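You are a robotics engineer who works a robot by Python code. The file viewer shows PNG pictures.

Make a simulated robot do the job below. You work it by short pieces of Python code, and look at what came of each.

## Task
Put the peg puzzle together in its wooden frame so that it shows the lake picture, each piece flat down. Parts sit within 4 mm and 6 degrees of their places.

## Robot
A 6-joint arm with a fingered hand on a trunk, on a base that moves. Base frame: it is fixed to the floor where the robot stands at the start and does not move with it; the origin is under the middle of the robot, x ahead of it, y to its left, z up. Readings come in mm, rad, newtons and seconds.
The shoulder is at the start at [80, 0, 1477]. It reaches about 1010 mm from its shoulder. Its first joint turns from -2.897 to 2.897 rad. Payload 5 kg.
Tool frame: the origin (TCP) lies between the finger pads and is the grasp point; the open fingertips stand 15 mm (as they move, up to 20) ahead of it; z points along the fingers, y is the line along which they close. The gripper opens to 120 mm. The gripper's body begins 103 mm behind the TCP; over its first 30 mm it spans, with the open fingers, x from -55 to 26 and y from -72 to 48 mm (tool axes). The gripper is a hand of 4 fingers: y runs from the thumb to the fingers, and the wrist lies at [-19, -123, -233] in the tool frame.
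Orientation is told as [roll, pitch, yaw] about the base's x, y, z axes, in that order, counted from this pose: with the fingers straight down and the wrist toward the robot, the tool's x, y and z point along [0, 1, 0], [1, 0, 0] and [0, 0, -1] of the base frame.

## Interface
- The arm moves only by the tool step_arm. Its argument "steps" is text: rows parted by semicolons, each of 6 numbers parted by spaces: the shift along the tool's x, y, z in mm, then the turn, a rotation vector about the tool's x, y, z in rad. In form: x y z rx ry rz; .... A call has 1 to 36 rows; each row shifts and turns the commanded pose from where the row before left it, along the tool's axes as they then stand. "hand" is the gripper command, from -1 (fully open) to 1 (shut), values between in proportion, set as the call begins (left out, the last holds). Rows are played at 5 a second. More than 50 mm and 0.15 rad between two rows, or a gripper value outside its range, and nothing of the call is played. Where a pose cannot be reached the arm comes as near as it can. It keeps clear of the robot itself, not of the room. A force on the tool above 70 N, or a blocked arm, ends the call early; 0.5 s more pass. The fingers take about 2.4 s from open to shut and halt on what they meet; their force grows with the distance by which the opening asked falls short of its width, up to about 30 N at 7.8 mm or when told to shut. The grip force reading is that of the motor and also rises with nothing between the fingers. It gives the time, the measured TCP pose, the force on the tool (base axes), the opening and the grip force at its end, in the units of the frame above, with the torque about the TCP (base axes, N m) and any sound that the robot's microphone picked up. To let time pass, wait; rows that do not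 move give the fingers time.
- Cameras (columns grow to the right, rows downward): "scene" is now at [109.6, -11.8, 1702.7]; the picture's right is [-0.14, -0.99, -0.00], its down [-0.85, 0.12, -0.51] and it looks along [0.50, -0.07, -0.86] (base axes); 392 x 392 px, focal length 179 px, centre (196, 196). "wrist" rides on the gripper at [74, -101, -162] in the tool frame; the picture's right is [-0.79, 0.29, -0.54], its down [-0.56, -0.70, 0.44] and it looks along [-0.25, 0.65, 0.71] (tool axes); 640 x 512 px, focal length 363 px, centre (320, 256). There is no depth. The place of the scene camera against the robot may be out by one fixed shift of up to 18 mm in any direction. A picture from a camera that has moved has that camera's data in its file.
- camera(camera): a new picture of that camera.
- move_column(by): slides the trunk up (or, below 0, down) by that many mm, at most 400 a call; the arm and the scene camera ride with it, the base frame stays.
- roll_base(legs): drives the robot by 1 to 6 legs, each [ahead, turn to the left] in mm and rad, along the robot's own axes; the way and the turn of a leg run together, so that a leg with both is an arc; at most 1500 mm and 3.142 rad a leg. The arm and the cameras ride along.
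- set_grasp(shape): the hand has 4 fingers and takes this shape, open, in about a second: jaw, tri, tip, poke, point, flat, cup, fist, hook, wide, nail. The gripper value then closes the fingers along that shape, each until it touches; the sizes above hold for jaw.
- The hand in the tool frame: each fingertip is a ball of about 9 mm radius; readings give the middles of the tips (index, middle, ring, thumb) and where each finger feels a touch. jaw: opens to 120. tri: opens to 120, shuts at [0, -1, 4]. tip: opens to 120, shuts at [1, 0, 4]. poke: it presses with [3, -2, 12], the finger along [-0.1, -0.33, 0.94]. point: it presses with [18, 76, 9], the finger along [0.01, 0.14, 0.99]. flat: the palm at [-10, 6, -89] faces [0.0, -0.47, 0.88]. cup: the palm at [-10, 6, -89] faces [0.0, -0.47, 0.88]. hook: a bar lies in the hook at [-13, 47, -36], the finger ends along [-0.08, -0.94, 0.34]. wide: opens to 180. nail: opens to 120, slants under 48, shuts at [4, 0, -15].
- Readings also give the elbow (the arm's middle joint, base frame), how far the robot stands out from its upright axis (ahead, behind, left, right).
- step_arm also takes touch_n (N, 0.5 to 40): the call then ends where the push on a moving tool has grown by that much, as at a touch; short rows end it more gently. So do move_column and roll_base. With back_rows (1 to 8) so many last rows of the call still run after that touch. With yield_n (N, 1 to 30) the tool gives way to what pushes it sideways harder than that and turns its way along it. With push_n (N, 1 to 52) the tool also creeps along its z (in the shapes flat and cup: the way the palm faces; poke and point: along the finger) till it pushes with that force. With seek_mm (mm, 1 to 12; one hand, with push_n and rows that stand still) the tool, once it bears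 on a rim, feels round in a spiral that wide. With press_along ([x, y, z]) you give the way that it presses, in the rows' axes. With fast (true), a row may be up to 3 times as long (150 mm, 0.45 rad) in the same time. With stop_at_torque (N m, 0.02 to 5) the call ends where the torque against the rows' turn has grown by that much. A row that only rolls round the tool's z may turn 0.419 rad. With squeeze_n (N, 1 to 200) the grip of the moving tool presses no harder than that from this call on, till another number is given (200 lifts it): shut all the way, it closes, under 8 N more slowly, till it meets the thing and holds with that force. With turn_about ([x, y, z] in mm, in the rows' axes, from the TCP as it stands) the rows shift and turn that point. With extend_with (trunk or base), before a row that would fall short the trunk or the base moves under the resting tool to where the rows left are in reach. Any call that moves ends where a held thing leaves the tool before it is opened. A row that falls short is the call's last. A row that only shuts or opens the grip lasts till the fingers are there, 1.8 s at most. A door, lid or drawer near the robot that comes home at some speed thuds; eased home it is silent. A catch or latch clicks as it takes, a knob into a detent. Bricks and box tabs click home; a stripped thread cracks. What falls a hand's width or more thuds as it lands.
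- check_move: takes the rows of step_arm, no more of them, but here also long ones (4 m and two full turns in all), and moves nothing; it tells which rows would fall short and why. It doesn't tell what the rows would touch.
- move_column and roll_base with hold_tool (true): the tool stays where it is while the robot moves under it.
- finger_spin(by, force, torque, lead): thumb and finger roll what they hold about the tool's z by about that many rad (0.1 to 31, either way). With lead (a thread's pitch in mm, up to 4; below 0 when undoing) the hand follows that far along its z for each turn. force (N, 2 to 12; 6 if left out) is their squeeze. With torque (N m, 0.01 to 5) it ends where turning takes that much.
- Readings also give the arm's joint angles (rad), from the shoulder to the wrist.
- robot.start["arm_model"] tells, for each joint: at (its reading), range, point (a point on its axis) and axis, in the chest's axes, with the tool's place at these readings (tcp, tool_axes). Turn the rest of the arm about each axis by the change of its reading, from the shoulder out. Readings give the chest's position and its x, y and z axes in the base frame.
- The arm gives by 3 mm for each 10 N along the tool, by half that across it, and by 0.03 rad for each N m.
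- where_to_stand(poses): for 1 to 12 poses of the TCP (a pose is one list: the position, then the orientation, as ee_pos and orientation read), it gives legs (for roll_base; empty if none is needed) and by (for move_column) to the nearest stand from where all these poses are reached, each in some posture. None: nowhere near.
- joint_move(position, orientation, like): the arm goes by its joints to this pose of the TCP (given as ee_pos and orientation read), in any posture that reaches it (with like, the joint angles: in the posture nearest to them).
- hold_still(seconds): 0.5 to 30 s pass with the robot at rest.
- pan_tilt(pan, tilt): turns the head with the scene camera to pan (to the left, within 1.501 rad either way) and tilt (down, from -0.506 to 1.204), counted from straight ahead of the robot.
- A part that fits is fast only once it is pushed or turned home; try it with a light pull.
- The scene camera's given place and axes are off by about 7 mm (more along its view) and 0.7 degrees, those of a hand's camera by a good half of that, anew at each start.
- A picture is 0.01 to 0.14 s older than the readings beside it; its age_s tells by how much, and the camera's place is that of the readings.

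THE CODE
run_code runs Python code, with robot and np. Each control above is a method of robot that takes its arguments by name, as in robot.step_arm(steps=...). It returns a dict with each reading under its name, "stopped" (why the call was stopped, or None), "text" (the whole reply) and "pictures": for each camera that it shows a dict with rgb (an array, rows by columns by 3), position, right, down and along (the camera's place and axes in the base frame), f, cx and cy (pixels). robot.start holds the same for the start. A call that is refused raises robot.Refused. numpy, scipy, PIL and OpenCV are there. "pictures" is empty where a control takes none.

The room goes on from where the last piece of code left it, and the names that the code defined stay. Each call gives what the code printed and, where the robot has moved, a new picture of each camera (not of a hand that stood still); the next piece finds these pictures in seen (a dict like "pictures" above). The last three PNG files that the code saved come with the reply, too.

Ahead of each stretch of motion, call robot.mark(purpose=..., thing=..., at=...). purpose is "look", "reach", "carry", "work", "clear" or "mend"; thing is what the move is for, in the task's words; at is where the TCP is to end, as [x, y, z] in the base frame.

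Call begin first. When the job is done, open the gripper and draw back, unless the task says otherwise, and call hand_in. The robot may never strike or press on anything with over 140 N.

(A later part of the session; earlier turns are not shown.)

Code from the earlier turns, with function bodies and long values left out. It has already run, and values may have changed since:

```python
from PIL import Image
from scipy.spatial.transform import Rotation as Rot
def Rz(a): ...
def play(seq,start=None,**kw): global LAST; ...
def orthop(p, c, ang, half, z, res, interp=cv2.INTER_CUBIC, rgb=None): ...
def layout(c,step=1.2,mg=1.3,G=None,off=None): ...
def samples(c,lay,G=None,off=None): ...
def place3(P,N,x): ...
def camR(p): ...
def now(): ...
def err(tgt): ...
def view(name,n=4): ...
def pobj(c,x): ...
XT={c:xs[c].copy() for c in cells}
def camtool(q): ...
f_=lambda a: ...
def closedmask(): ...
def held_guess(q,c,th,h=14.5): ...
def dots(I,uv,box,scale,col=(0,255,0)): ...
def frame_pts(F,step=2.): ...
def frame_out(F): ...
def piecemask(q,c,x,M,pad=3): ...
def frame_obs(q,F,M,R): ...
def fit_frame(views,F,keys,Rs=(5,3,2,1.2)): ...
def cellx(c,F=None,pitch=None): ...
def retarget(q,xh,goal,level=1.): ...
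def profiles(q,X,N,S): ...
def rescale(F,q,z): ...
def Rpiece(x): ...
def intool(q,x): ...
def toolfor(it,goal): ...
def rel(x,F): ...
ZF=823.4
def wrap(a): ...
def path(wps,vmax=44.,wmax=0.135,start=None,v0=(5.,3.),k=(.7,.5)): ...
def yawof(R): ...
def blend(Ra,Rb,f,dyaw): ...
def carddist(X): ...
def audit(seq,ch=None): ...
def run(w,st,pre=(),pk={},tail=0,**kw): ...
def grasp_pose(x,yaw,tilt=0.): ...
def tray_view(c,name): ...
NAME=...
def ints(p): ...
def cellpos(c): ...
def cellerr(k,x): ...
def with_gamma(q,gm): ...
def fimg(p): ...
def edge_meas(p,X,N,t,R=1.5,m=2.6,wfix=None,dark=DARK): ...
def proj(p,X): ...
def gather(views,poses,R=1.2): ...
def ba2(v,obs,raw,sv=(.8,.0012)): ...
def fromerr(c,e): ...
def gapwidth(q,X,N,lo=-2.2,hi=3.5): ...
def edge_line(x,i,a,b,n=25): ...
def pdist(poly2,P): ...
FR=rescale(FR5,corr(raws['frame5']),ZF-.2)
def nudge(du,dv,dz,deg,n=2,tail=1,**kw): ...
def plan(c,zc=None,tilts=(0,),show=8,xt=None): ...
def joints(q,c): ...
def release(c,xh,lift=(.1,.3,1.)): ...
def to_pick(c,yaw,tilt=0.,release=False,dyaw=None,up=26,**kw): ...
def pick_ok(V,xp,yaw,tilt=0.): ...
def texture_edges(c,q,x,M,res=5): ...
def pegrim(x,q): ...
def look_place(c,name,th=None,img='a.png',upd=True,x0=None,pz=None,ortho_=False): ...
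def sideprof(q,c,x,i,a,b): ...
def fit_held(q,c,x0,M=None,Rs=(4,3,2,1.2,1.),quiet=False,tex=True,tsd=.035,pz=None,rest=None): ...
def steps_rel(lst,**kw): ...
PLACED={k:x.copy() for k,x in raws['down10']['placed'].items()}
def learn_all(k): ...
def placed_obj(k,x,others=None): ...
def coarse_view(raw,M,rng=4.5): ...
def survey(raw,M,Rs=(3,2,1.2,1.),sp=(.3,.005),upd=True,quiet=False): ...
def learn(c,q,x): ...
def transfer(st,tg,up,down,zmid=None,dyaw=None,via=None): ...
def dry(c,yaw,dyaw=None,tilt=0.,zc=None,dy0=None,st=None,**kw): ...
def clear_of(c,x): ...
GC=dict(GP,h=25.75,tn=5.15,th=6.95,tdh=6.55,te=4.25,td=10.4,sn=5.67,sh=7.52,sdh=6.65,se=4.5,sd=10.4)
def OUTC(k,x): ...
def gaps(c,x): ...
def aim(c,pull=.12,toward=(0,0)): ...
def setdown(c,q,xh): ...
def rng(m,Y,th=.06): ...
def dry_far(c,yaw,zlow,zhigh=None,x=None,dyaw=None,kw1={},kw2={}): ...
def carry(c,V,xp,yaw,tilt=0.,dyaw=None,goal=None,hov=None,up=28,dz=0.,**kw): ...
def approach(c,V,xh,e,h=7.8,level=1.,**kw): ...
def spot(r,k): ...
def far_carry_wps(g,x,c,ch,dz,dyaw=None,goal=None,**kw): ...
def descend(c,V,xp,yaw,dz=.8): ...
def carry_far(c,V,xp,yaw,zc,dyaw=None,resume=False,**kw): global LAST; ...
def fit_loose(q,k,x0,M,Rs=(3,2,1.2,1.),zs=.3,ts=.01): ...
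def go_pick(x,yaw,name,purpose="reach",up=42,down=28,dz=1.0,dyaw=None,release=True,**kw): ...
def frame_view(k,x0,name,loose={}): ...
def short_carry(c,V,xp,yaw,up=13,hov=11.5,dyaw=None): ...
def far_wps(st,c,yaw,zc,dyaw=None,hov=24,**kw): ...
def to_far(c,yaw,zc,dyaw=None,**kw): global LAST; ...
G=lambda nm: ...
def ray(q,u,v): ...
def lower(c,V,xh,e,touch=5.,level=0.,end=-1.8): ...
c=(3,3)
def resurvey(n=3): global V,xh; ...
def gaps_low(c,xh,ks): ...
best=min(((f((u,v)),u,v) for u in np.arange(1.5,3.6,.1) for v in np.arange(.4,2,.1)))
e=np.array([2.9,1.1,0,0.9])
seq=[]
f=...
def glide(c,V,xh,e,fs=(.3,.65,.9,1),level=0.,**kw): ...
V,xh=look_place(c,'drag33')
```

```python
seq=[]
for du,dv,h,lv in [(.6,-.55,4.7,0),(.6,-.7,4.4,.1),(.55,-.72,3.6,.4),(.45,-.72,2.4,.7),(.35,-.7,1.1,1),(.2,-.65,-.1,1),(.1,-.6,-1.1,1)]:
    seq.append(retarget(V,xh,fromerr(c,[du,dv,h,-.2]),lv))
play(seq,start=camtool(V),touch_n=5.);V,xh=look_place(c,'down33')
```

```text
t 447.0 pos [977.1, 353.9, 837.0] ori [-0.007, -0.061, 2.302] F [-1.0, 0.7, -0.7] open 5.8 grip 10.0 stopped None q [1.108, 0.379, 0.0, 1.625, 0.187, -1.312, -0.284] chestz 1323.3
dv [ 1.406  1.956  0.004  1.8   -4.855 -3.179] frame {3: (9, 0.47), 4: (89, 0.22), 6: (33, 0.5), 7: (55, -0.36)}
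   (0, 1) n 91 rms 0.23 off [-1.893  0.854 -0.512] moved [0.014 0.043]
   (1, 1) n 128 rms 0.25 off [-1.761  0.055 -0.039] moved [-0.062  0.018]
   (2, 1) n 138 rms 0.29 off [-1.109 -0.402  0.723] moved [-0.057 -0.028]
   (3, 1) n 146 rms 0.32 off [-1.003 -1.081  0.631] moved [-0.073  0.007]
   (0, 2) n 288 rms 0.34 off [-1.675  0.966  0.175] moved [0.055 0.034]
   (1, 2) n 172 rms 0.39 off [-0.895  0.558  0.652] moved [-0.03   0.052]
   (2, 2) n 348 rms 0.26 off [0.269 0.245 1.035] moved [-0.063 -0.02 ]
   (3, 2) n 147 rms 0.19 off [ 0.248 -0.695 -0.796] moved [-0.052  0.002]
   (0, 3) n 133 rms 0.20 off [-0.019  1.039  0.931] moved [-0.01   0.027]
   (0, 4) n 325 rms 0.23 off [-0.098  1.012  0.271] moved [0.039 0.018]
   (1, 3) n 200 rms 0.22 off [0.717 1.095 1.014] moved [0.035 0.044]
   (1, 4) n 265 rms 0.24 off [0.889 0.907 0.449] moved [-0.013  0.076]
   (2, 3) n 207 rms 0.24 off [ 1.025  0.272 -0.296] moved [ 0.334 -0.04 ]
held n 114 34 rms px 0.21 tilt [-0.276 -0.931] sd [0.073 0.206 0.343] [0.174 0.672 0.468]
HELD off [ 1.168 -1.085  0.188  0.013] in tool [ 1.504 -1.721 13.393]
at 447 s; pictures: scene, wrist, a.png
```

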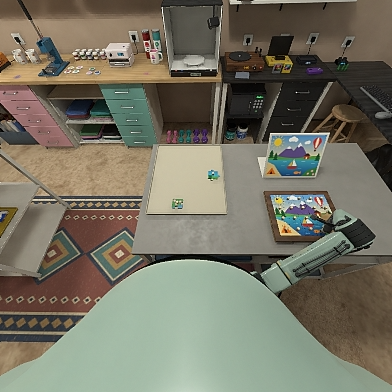

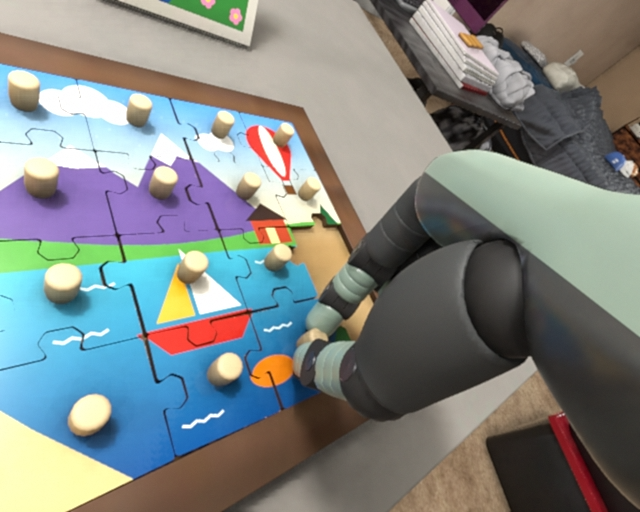

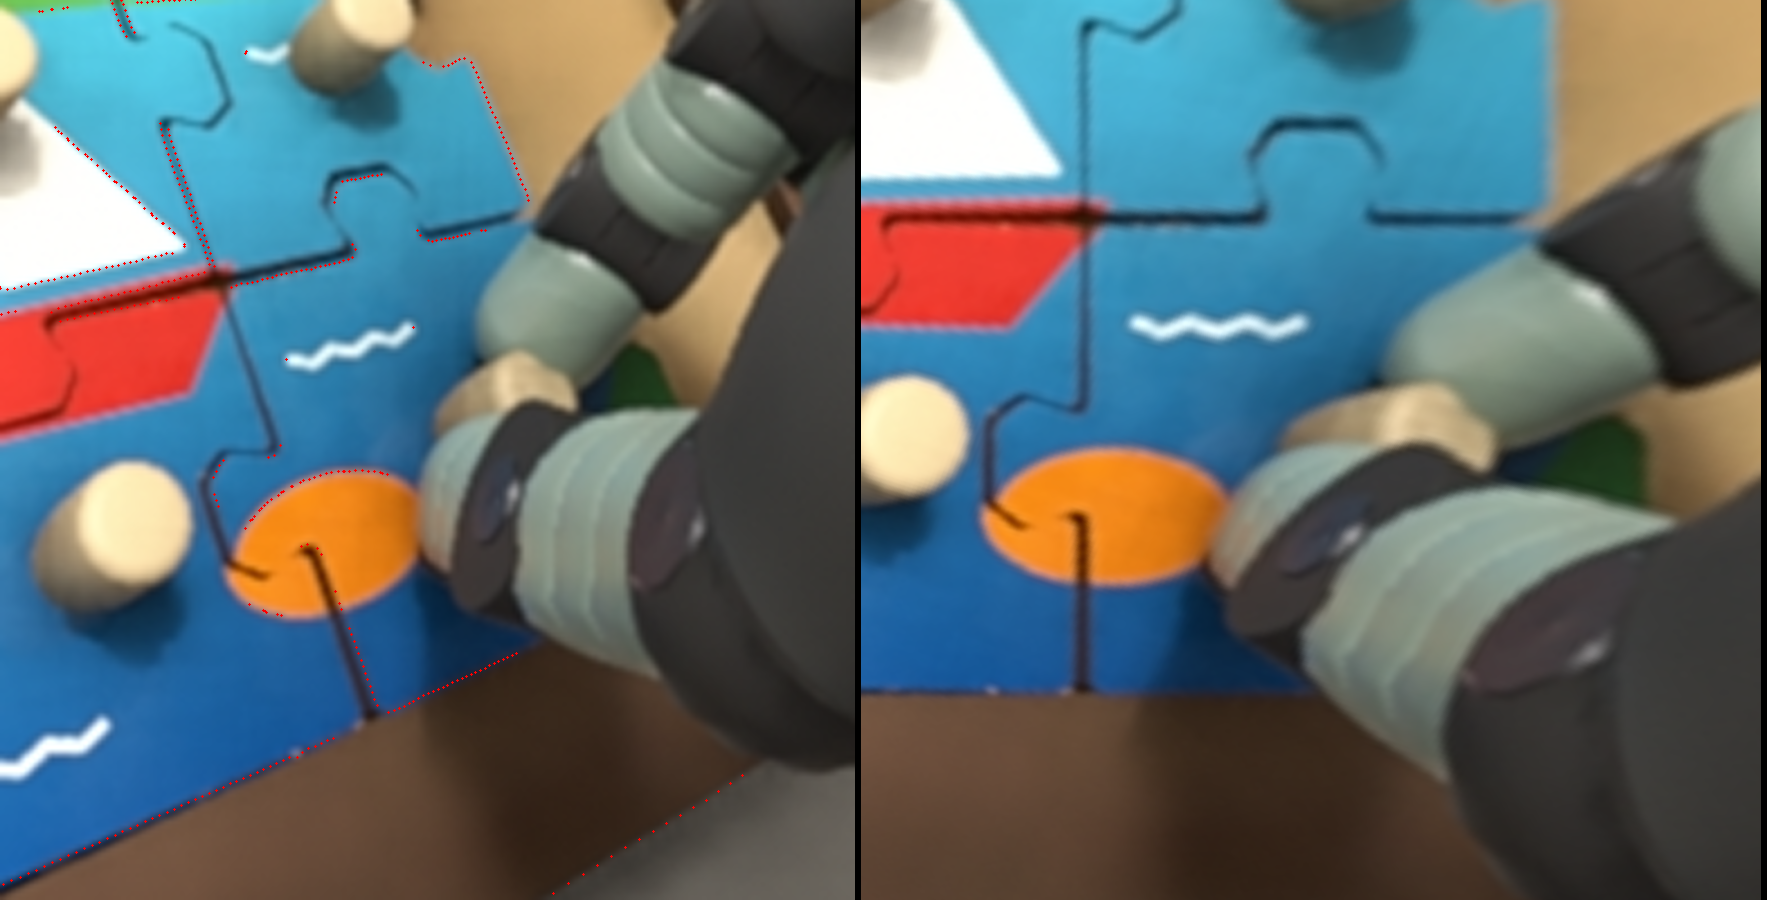

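```python
robot.mark(purpose="work",thing=NAME[c],at=ints(now()[0]+[0,-2.6,0]))
steps_rel([(-.7,.1,0,0),(-1.7,.3,0,0),(-2.5,.5,0,.2),(-2.7,.5,-.2,.3)],touch_n=6.,hand=1,squeeze_n=4)
V,xh=look_place(c,'down33b');resurvey(2)
```

```text
t 448.3 pos [976.2, 350.8, 836.3] ori [-0.007, -0.062, 2.3] F [0.1, 0.9, 2.3] open 4.2 grip 3.9 stopped None q [1.105, 0.375, 0.0, 1.632, 0.185, -1.314, -0.281] chestz 1323.3
dv [ 1.945  0.02  -0.188  0.977 -7.403 -4.064] frame {3: (8, 0.23), 4: (90, 0.19), 6: (30, 0.66), 7: (54, -0.24)}
   (0, 1) n 90 rms 0.27 off [-1.86   0.87  -0.484] moved [-0.014  0.033]
   (3, 0) n 12 rms 0.09 off [-0.903 -1.317  0.398] moved [-0.001 -0.038]
   (1, 1) n 140 rms 0.27 off [-1.668  0.123  0.025] moved [-0.064  0.095]
   (2, 1) n 149 rms 0.25 off [-1.115 -0.343  0.686] moved [-0.059 -0.003]
   (3, 1) n 166 rms 0.22 off [-0.903 -1.175  0.793] moved [0.097 0.097]
   (0, 2) n 283 rms 0.33 off [-1.637  0.992  0.217] moved [-0.024  0.04 ]
   (1, 2) n 171 rms 0.37 off [-0.775  0.581  0.629] moved [-0.018  0.121]
   (2, 2) n 332 rms 0.28 off [0.016 0.262 0.455] moved [-0.026 -0.253]
   (3, 2) n 114 rms 0.35 off [-0.118 -0.792  0.031] moved [ 0.083 -0.369]
   (0, 3) n 128 rms 0.21 off [0.046 1.044 0.957] moved [-0.003  0.065]
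   (0, 4) n 315 rms 0.23 off [-0.016  1.073  0.359] moved [-0.058  0.084]
   (1, 3) n 199 rms 0.21 off [0.856 1.072 0.884] moved [0.028 0.138]
   (1, 4) n 265 rms 0.27 off [1.073 1.039 0.597] moved [-0.125  0.188]
   (2, 3) n 183 rms 0.28 off [ 0.526  0.011 -1.225] moved [ 0.242 -0.509]
held n 66 34 rms px 0.19 tilt [-0.193 -1.213] sd [0.11  0.259 0.411] [0.26  0.756 0.613]
HELD off [-0.245 -0.814  0.242  0.119] in tool [ 0.747 -1.241 13.456]
dv [ 1.838  0.185 -0.146  1.433 -6.818 -3.274] frame {3: (8, 0.17), 4: (90, 0.27), 6: (30, 0.64), 7: (54, -0.05)}
   (0, 1) n 91 rms 0.24 off [-1.733  0.895 -0.454] moved [0.01  0.101]
   (1, 1) n 142 rms 0.28 off [-1.617  0.116  0.06 ] moved [0.022 0.054]
   (2, 1) n 127 rms 0.27 off [-1.047 -0.375  0.695] moved [0.014 0.072]
   (3, 1) n 139 rms 0.34 off [-0.921 -1.131  0.675] moved [-0.133 -0.038]
   (0, 2) n 283 rms 0.33 off [-1.521  1.02   0.202] moved [0.013 0.088]
   (1, 2) n 171 rms 0.38 off [-0.709  0.589  0.611] moved [0.027 0.04 ]
   (2, 2) n 342 rms 0.28 off [0.027 0.235 0.411] moved [ 0.016 -0.042]
   (3, 2) n 122 rms 0.25 off [-0.06  -0.812  0.048] moved [-0.063 -0.049]
   (0, 3) n 128 rms 0.20 off [0.192 1.084 0.932] moved [0.    0.093]
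   (0, 4) n 315 rms 0.22 off [0.146 1.114 0.341] moved [0.001 0.093]
   (1, 3) n 201 rms 0.24 off [0.907 1.239 1.027] moved [-0.03   0.016]
   (1, 4) n 267 rms 0.27 off [1.188 0.993 0.586] moved [0.041 0.02 ]
   (2, 3) n 192 rms 0.22 off [ 0.533 -0.134 -1.473] moved [ 0.067 -0.054]
held n 66 34 rms px 0.19 tilt [-0.165 -1.171] sd [0.109 0.258 0.411] [0.259 0.75  0.61 ]
HELD [-0.233 -0.836  0.158  0.095]
at 449 s; pictures: scene, wrist, a.png
```

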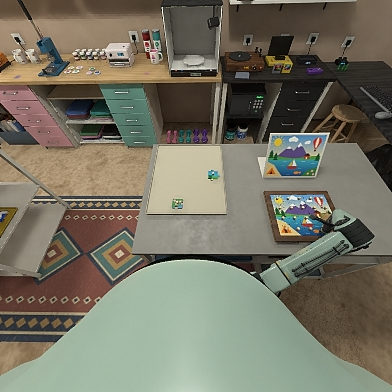

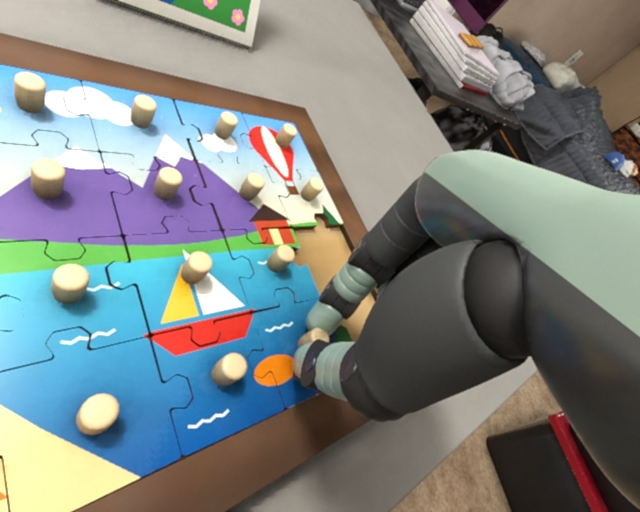

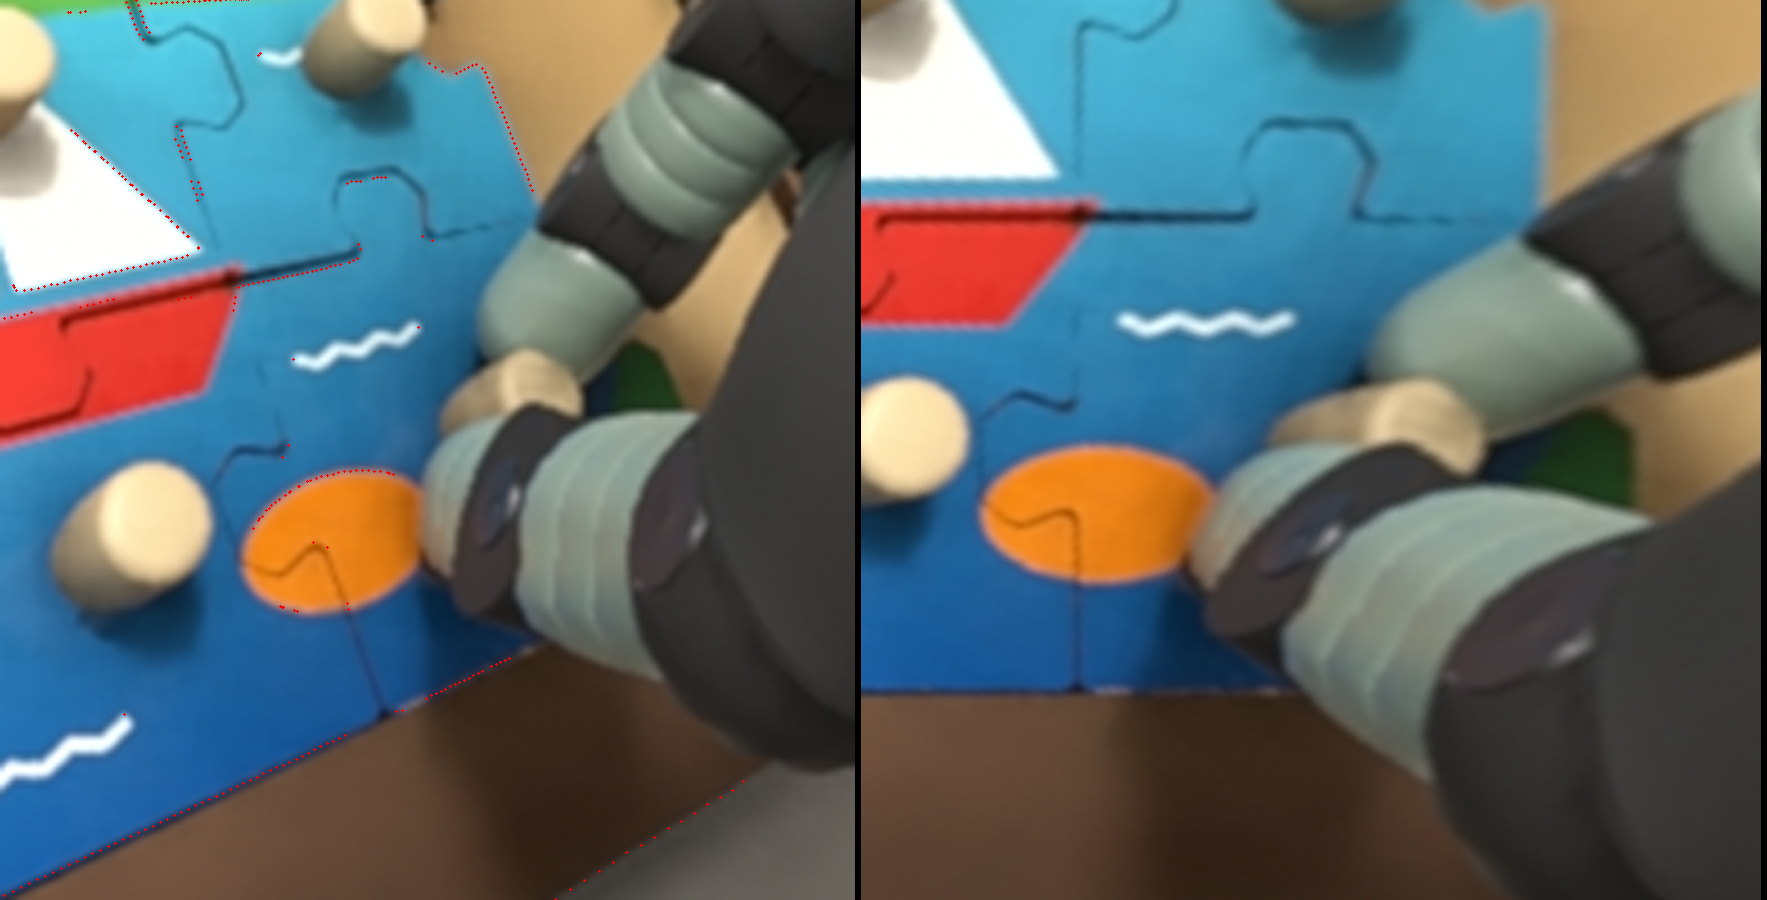

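```python
steps_rel([(-.6,.1,.3,0),(-1.3,.2,.4,.2),(-1.7,.3,.3,.3)],touch_n=5.)
V,xh=look_place(c,'down33c');resurvey(2)
im=Image.fromarray(orthop(V,cellx((2,3))+[0,20,0,0],FR['th'],90,ZF,6));im.save('b.png')
```

```text
t 449.3 pos [974.2, 349.1, 837.7] ori [-0.005, -0.06, 2.307] F [1.0, 1.7, 1.8] open 6.1 grip 4.4 stopped None q [1.105, 0.372, 0.0, 1.634, 0.19, -1.316, -0.288] chestz 1323.3
dv [ 2.061 -0.203  0.057  2.209 -6.605 -3.233] frame {3: (7, 0.1), 4: (91, 0.27), 6: (33, 0.4), 7: (53, -0.23)}
   (0, 1) n 93 rms 0.25 off [-1.518  0.874 -0.341] moved [0.029 0.214]
   (3, 0) n 1 rms 0.10 off [-0.96  -1.318  0.436] moved [0.002 0.066]
   (1, 1) n 146 rms 0.27 off [-1.296  0.096  0.127] moved [0.032 0.32 ]
   (2, 1) n 90 rms 0.28 off [-1.052 -0.428  0.746] moved [ 0.053 -0.006]
   (3, 1) n 111 rms 0.22 off [-0.829 -1.037  0.272] moved [-0.091  0.096]
   (0, 2) n 272 rms 0.35 off [-1.334  1.096  0.252] moved [-0.069  0.189]
   (1, 2) n 154 rms 0.43 off [-0.382  0.542  0.662] moved [0.06  0.325]
   (2, 2) n 284 rms 0.33 off [-0.68   0.082 -0.185] moved [ 0.126 -0.712]
   (3, 2) n 108 rms 0.24 off [-0.902 -0.723  0.551] moved [-0.12  -0.838]
   (0, 3) n 151 rms 0.26 off [0.359 1.091 0.789] moved [-0.001  0.167]
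   (0, 4) n 317 rms 0.22 off [0.155 1.164 0.419] moved [-0.049  0.011]
   (1, 3) n 207 rms 0.29 off [0.57  0.913 0.178] moved [ 0.313 -0.348]
   (1, 4) n 270 rms 0.26 off [1.146 1.097 0.517] moved [-0.105 -0.038]
   (2, 3) n 174 rms 0.32 off [-0.687 -0.156 -1.523] moved [-0.024 -1.22 ]
held n 36 34 rms px 0.24 tilt [-0.465  0.352] sd [0.131 0.338 0.41 ] [0.349 0.994 0.884]
HELD off [-1.39  -0.561 -0.08   0.183] in tool [ 0.763 -1.389 13.406]
dv [ 1.988 -0.044 -0.278  2.356 -5.915 -2.528] frame {3: (7, -0.02), 4: (92, 0.46), 6: (31, 0.6), 7: (53, 0.08)}
   (0, 1) n 92 rms 0.26 off [-1.515  0.98  -0.283] moved [-0.039 -0.019]
   (3, 0) n 1 rms 0.03 off [-1.173 -1.319  0.427] moved [-0.003 -0.091]
   (1, 1) n 145 rms 0.26 off [-1.37   0.087  0.126] moved [ 0.008 -0.038]
   (2, 1) n 124 rms 0.29 off [-1.122 -0.469  0.655] moved [ 0.032 -0.048]
   (3, 1) n 128 rms 0.21 off [-1.007 -1.181  0.226] moved [ 0.061 -0.064]
   (0, 2) n 268 rms 0.33 off [-1.283  1.221  0.247] moved [-0.03   0.003]
   (1, 2) n 172 rms 0.34 off [-0.458  0.582  0.581] moved [-0.002 -0.026]
   (2, 2) n 311 rms 0.32 off [-0.732 -0.047 -0.367] moved [ 0.047 -0.031]
   (3, 2) n 110 rms 0.23 off [-1.032 -0.898  0.539] moved [ 0.068 -0.051]
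   (0, 3) n 148 rms 0.20 off [0.425 1.223 0.664] moved [-0.068  0.007]
   (0, 4) n 316 rms 0.23 off [0.341 1.279 0.497] moved [-0.046  0.049]
   (1, 3) n 230 rms 0.23 off [ 0.519  0.818 -0.109] moved [ 0.014 -0.014]
   (1, 4) n 267 rms 0.27 off [1.367 1.004 0.482] moved [0.035 0.079]
   (2, 3) n 189 rms 0.17 off [-0.65  -0.234 -1.474] moved [ 0.032 -0.006]
held n 35 34 rms px 0.21 tilt [-0.374  0.216] sd [0.123 0.315 0.406] [0.315 0.987 0.816]
HELD [-1.564 -0.783  0.077  0.114]
at 449 s; pictures: scene, wrist, a.png, b.png
```

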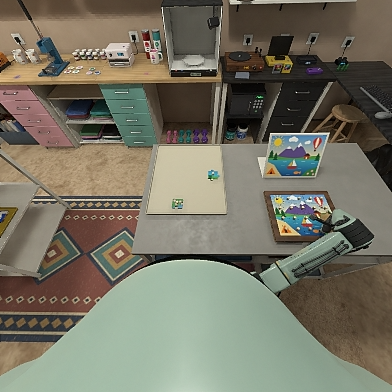

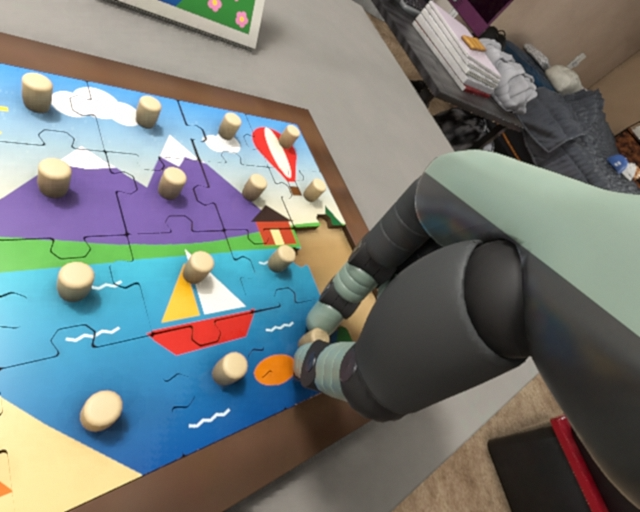

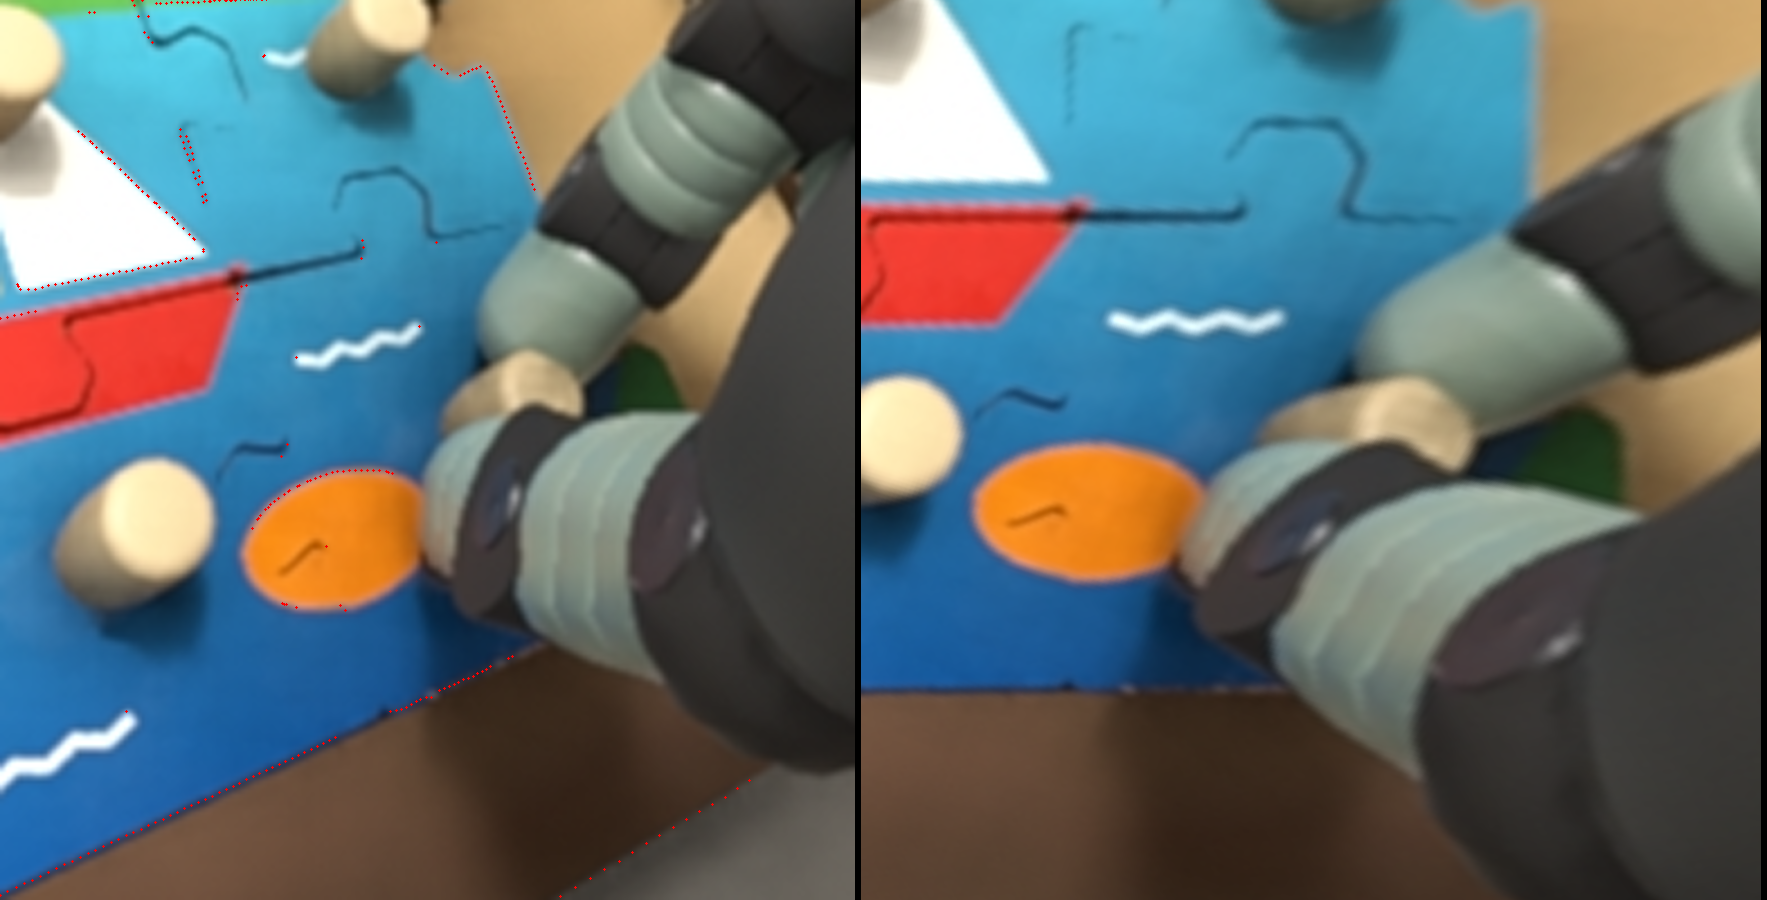

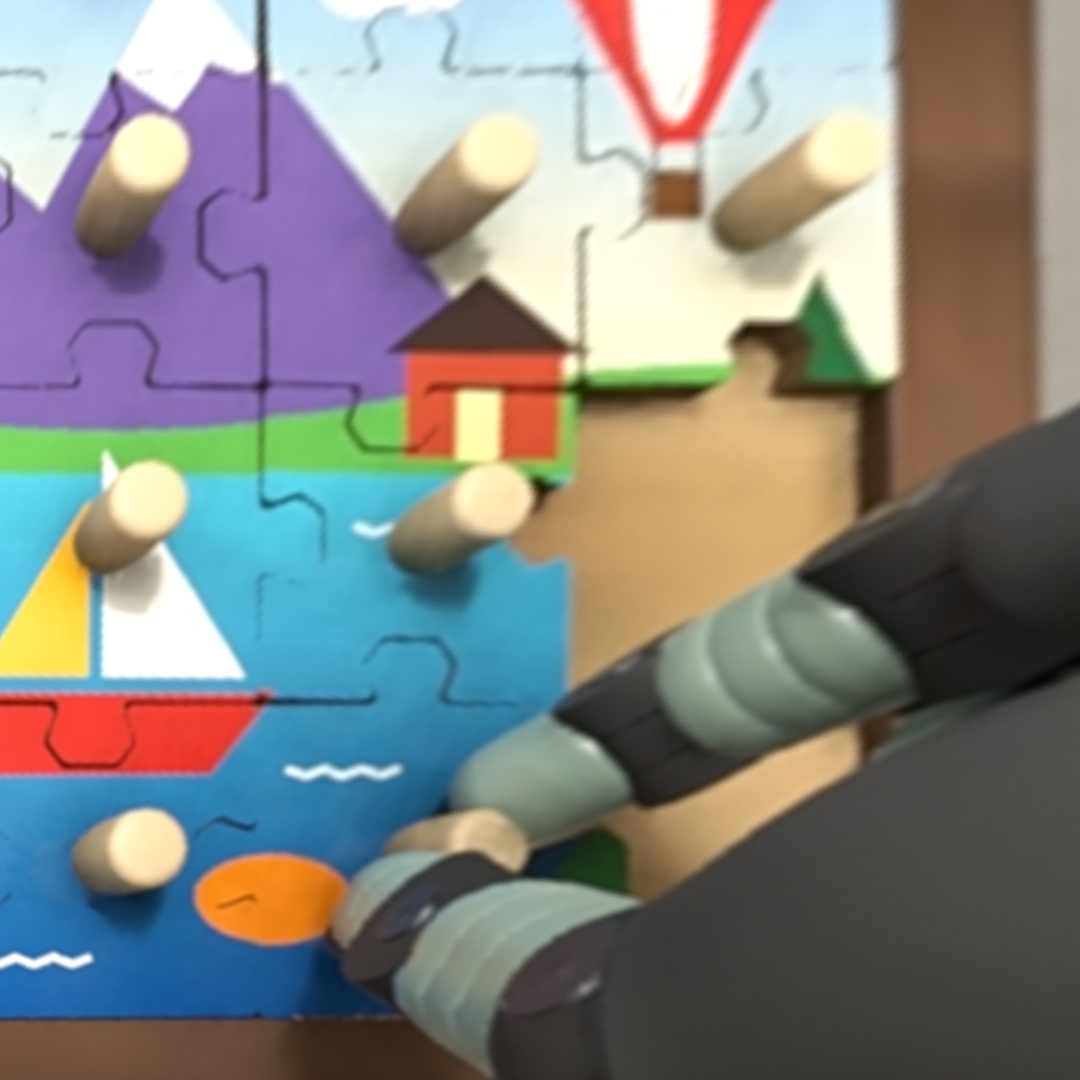

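```python
PLACED[c]=fromerr(c,[-1.45,-0.7,0,0.1]);PLACED[c][2]=ZF
c=(2,4);YAW=np.radians(244)
go_pick(XT[c],YAW,NAME[c],up=38,dz=2.0)
V,xp=tray_view(c,'pick24');print(pick_ok(V,xp,YAW))
```

```text
rows 28 margin 0.19 q5 1.74 D 709 elbow z 945 card 125 max dq 0.17
t 457.4 pos [638.8, -97.5, 831.6] ori [0.0, -0.005, -2.022] F [0.1, 0.7, 0.3] open 29.9 grip 0.0 stopped None q [0.316, 0.792, 0.0, 0.895, 0.637, -1.599, -1.421] chestz 1323.3
err [ 0.801 -1.331  1.643 -5.409  3.665  2.473] lean [0.0006, 0.0117]
view fit n 149 rms px 0.26 dv [-0.721 -1.087  0.072  0.538  1.552 -0.932]
piece vs map [ 0.038 -0.097] peg in tool [-1.215 -2.802 18.188]
grasp correction [-1.264  2.353 -3.906]
True
at 457 s; pictures: scene, wrist
```

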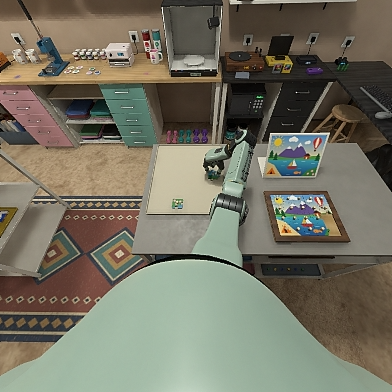

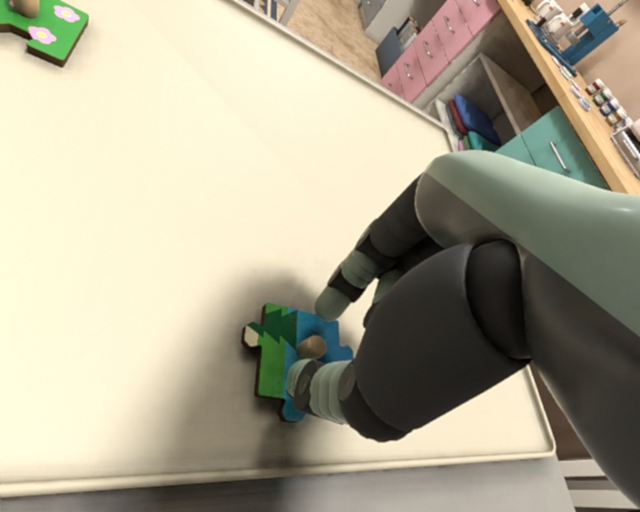

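```python
learn(c,V,xp);st=camtool(V);g=grasp_pose(xp,YAW);g1=(g[0]+[0,0,.5],g[1])
play([((st[0]+g1[0]*2)/3,g1[1]),g1],start=st)
V,xp=tray_view(c,'pick24b');assert pick_ok(V,xp,YAW)
carry(c,V,xp,YAW,dyaw=-np.pi)
V,xh=look_place(c,'hov24');resurvey(2);e=aim(c)
```

```text
texture points 90 5
t 458.1 pos [635.5, -96.2, 828.6] ori [-0.001, 0.003, -2.024] F [0.3, 0.0, 0.3] open 29.9 grip 0.1 stopped None q [0.316, 0.799, 0.0, 0.874, 0.63, -1.587, -1.429] chestz 1323.3
view fit n 135 rms px 0.27 dv [-0.766 -1.482  0.178  0.059  0.8   -1.089]
piece vs map [ 0.035 -0.112] peg in tool [ 1.197 -1.262 14.094]
grasp correction [0.284 0.051 0.201]
texture points 91 11
rows 32 margin 0.19 q5 1.65 D 709 elbow z 944 card 103 max dq 0.15
t 465.0 pos [926.4, 404.6, 851.2] ori [-0.007, -0.003, 1.178] F [-0.2, 0.7, 0.0] open 6.3 grip 10.2 stopped None q [0.85, 0.693, 0.0, 1.154, -0.576, -1.51, 1.018] chestz 1323.3
err [ 0.235 -1.559  2.933  3.192 -7.131 -6.699] lean [0.0005, 0.0118]
dv [-0.117 -2.105  0.635 -4.772 -0.206 -3.82 ] frame {4: (1, 0.28), 6: (23, 0.55), 7: (73, 0.39)}
   (3, 2) n 0 rms 0.00 off [-1.032 -0.898  0.539] moved [0. 0.]
   (0, 3) n 65 rms 0.15 off [0.448 1.113 0.412] moved [0.11  0.019]
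   (0, 4) n 353 rms 0.27 off [0.48  0.859 0.027] moved [0.425 0.123]
   (1, 3) n 154 rms 0.35 off [ 0.315  0.673 -0.678] moved [ 0.136 -0.21 ]
   (1, 4) n 259 rms 0.24 off [1.158 1.01  0.535] moved [-0.013 -0.209]
   (2, 3) n 125 rms 0.29 off [-0.921  0.013 -0.876] moved [-0.257 -0.261]
   (3, 3) n 107 rms 0.22 off [-1.042 -0.125 -0.058] moved [-0.559  0.43 ]
held n 203 100 rms px 0.22 tilt [-3.571  1.226] sd [0.142 0.106 0.3  ] [0.106 0.232 0.223]
HELD off [-1.172  1.714 15.007 -2.331] in tool [ 2.502 -2.554 14.223]
dv [-0.032 -2.123  0.414 -5.355 -0.132 -3.887] frame {4: (1, 0.31), 6: (23, 0.78), 7: (73, 0.28)}
   (3, 2) n 0 rms 0.00 off [-1.032 -0.898  0.539] moved [0. 0.]
   (0, 3) n 70 rms 0.20 off [0.208 1.106 0.59 ] moved [ 0.01  -0.106]
   (0, 4) n 377 rms 0.33 off [0.347 0.883 0.017] moved [-0.003 -0.074]
   (1, 3) n 180 rms 0.38 off [ 0.093  0.697 -0.641] moved [ 0.004 -0.083]
   (1, 4) n 281 rms 0.22 off [1.025 0.943 0.533] moved [ 0.013 -0.075]
   (2, 3) n 157 rms 0.26 off [-1.074 -0.01  -0.731] moved [ 0.018 -0.087]
   (3, 3) n 123 rms 0.20 off [-1.253 -0.322 -0.175] moved [ 0.054 -0.095]
held n 203 100 rms px 0.22 tilt [-3.601  1.222] sd [0.142 0.106 0.299] [0.106 0.232 0.223]
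HELD [-1.391  1.715 15.196 -2.35 ]
aim [ 0.877 -0.361  0.    -0.229] {'wall': -0.18, (1, 3): 2.05, (1, 4): -0.24, (2, 3): -0.19, (3, 3): 2.54}
at 465 s; pictures: scene, wrist, a.png
```

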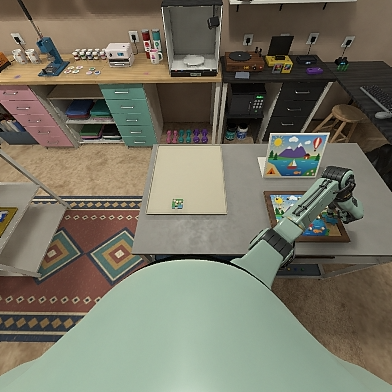

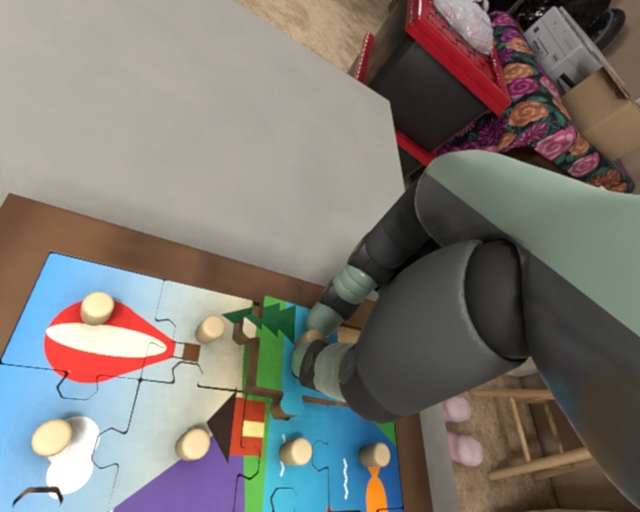

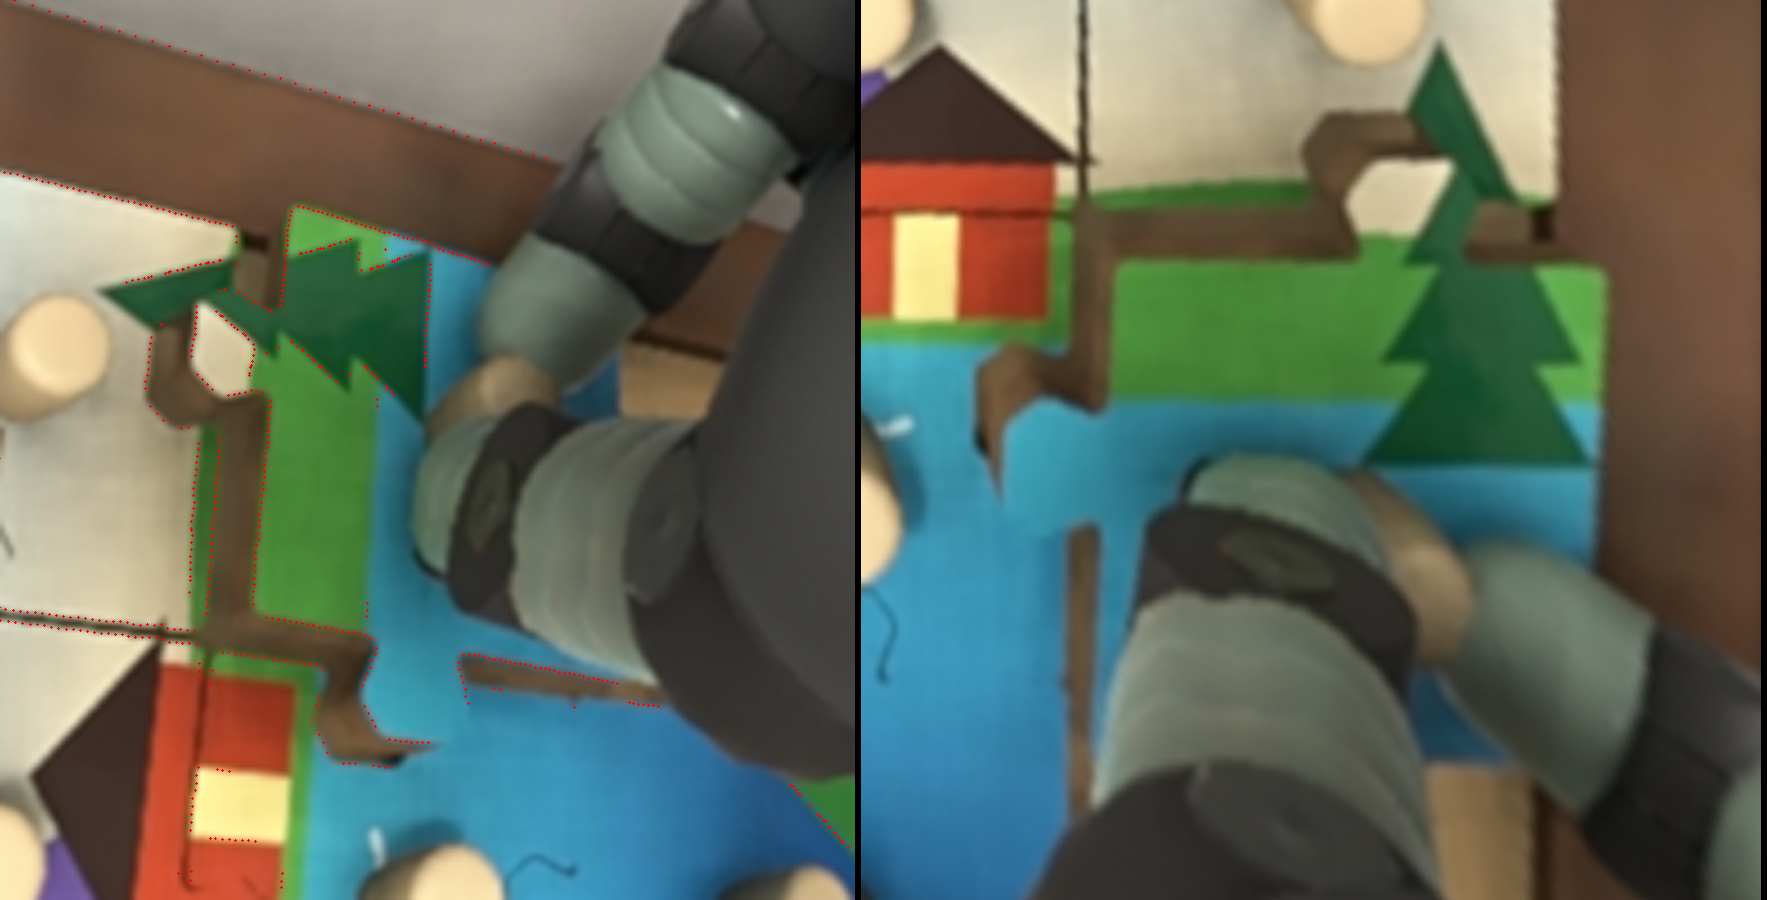

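```python
def scan(c,ks,tilt=(0,0),wall=.3,U=np.arange(-1.5,2.01,.15),Vv=np.arange(-1.5,1.8,.15),A=(-1.5,-1,-.5,0,.5,1),n=4):
    P=samples(c,layout(c,2.,.02,G=GC),G=GC)[0];W=frame_out(FR)[0][:,:2];O={k:OUTC(k,PLACED[k]) for k in ks};out=[]
    for a in A:
        for u in U:
            for v in Vv:
                x=fromerr(c,[u,v,0,a]);x[:2]+=[-5.5*tilt[1],5.5*tilt[0]];X=place3(P,None,x)[0][:,:2]
                g=[(-pdist(W,X)).min()+wall]+[pdist(O[k],X).min() for k in ks];out.append((round(min(g),2),round(u,2),round(v,2),a,np.round(g,2).tolist()))
    out.sort(key=lambda o:-o[0]);[print(ks,o) for o in out[:n]]
scan(c,[(1,4),(2,3)]);scan(c,[(1,4)],xh[4:]);scan(c,[(2,3)],xh[4:])
```

```text
[(1, 4), (2, 3)] (np.float64(-0.18), np.float64(0.6), np.float64(-0.75), -1, [0.05, -0.18, -0.17])
[(1, 4), (2, 3)] (np.float64(-0.18), np.float64(0.9), np.float64(-0.6), -0.5, [-0.02, -0.15, -0.18])
[(1, 4), (2, 3)] (np.float64(-0.2), np.float64(1.05), np.float64(-0.3), 0, [0.05, -0.16, -0.2])
[(1, 4), (2, 3)] (np.float64(-0.21), np.float64(1.05), np.float64(-0.6), -0.5, [-0.17, -0.19, -0.21])
[(1, 4)] (np.float64(0.1), np.float64(0.9), np.float64(0.6), -1, [0.1, 0.11])
[(1, 4)] (np.float64(0.1), np.float64(1.35), np.float64(0.75), 0, [0.1, 0.11])
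[(1, 4)] (np.float64(0.1), np.float64(1.35), np.float64(0.9), 0, [0.1, 0.15])
[(1, 4)] (np.float64(0.07), np.float64(0.9), np.float64(0.45), -1, [0.1, 0.07])
[(2, 3)] (np.float64(0.35), np.float64(-0.75), np.float64(-0.9), -1, [1.75, 0.35])
[(2, 3)] (np.float64(0.33), np.float64(-0.75), np.float64(-0.6), -0.5, [1.98, 0.33])
[(2, 3)] (np.float64(0.31), np.float64(-0.6), np.float64(-0.9), -1, [1.6, 0.31])
[(2, 3)] (np.float64(0.3), np.float64(-0.6), np.float64(-1.2), -1.5, [1.39, 0.3])
at 465 s; pictures: none, as the robot has not moved
```

```python
def retarget6(q,xh,e,tl):
    tp,tR=camtool(q);Rp=Rot.from_rotvec([xh[4],xh[5],0]).as_matrix()@Rz(xh[3]);g=fromerr(c,e)
    Rg=Rot.from_rotvec([np.radians(tl[0]),np.radians(tl[1]),0]).as_matrix()@Rz(g[3]);D=Rg@Rp.T
    return g[:3]+D@(tp-xh[:3]),D@tR
TL=(-3.0,-1.8);scan(c,[(1,4)],np.radians(TL),U=np.arange(.3,1.8,.1),Vv=np.arange(.2,1.4,.1),A=(-1,-.5,0))
st=camtool(V);play(path([retarget6(V,xh,[1.0,0.8,9.6,-0.7],TL)],start=st,v0=(3.,1.2),k=(.8,.8)),start=st)
V,xh=look_place(c,'low24');print(gaps_low(c,xh,[(1,4),'wall']))
```

```text
[(1, 4)] (np.float64(0.1), np.float64(1.2), np.float64(1.3), 0, [0.18, 0.1])
[(1, 4)] (np.float64(0.09), np.float64(1.0), np.float64(1.1), -0.5, [0.16, 0.09])
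[(1, 4)] (np.float64(0.08), np.float64(0.8), np.float64(0.9), -1, [0.14, 0.08])
[(1, 4)] (np.float64(0.08), np.float64(1.2), np.float64(1.2), 0, [0.18, 0.08])
t 466.5 pos [927.6, 406.8, 847.3] ori [-0.047, -0.031, 1.212] F [0.4, 0.5, 0.0] open 6.3 grip 9.9 stopped None q [0.841, 0.702, 0.0, 1.114, -0.609, -1.485, 0.993] chestz 1323.3
dv [ 0.219 -1.898  0.733 -5.079 -0.237 -3.925] frame {4: (2, 0.3), 6: (22, 0.76), 7: (71, 0.21)}
   (0, 3) n 68 rms 0.20 off [0.177 1.11  0.606] moved [-0.005 -0.03 ]
   (0, 4) n 366 rms 0.33 off [0.325 0.878 0.   ] moved [ 0.004 -0.022]
   (1, 3) n 172 rms 0.39 off [ 0.085  0.684 -0.666] moved [ 0.013 -0.009]
   (1, 4) n 234 rms 0.18 off [1.    0.91  0.486] moved [ 0.031 -0.026]
   (2, 3) n 173 rms 0.27 off [-1.122  0.001 -0.765] moved [-0.012 -0.047]
   (3, 3) n 133 rms 0.18 off [-1.241 -0.299 -0.051] moved [-0.022  0.013]
held n 207 100 rms px 0.21 tilt [-2.972 -1.506] sd [0.139 0.101 0.268] [0.106 0.216 0.221]
HELD off [1.389 1.172 9.483 0.162] in tool [ 2.336 -2.495 14.587]
{(1, 4): 0.24, 'wall': -0.38}
at 466 s; pictures: scene, wrist, a.png
```

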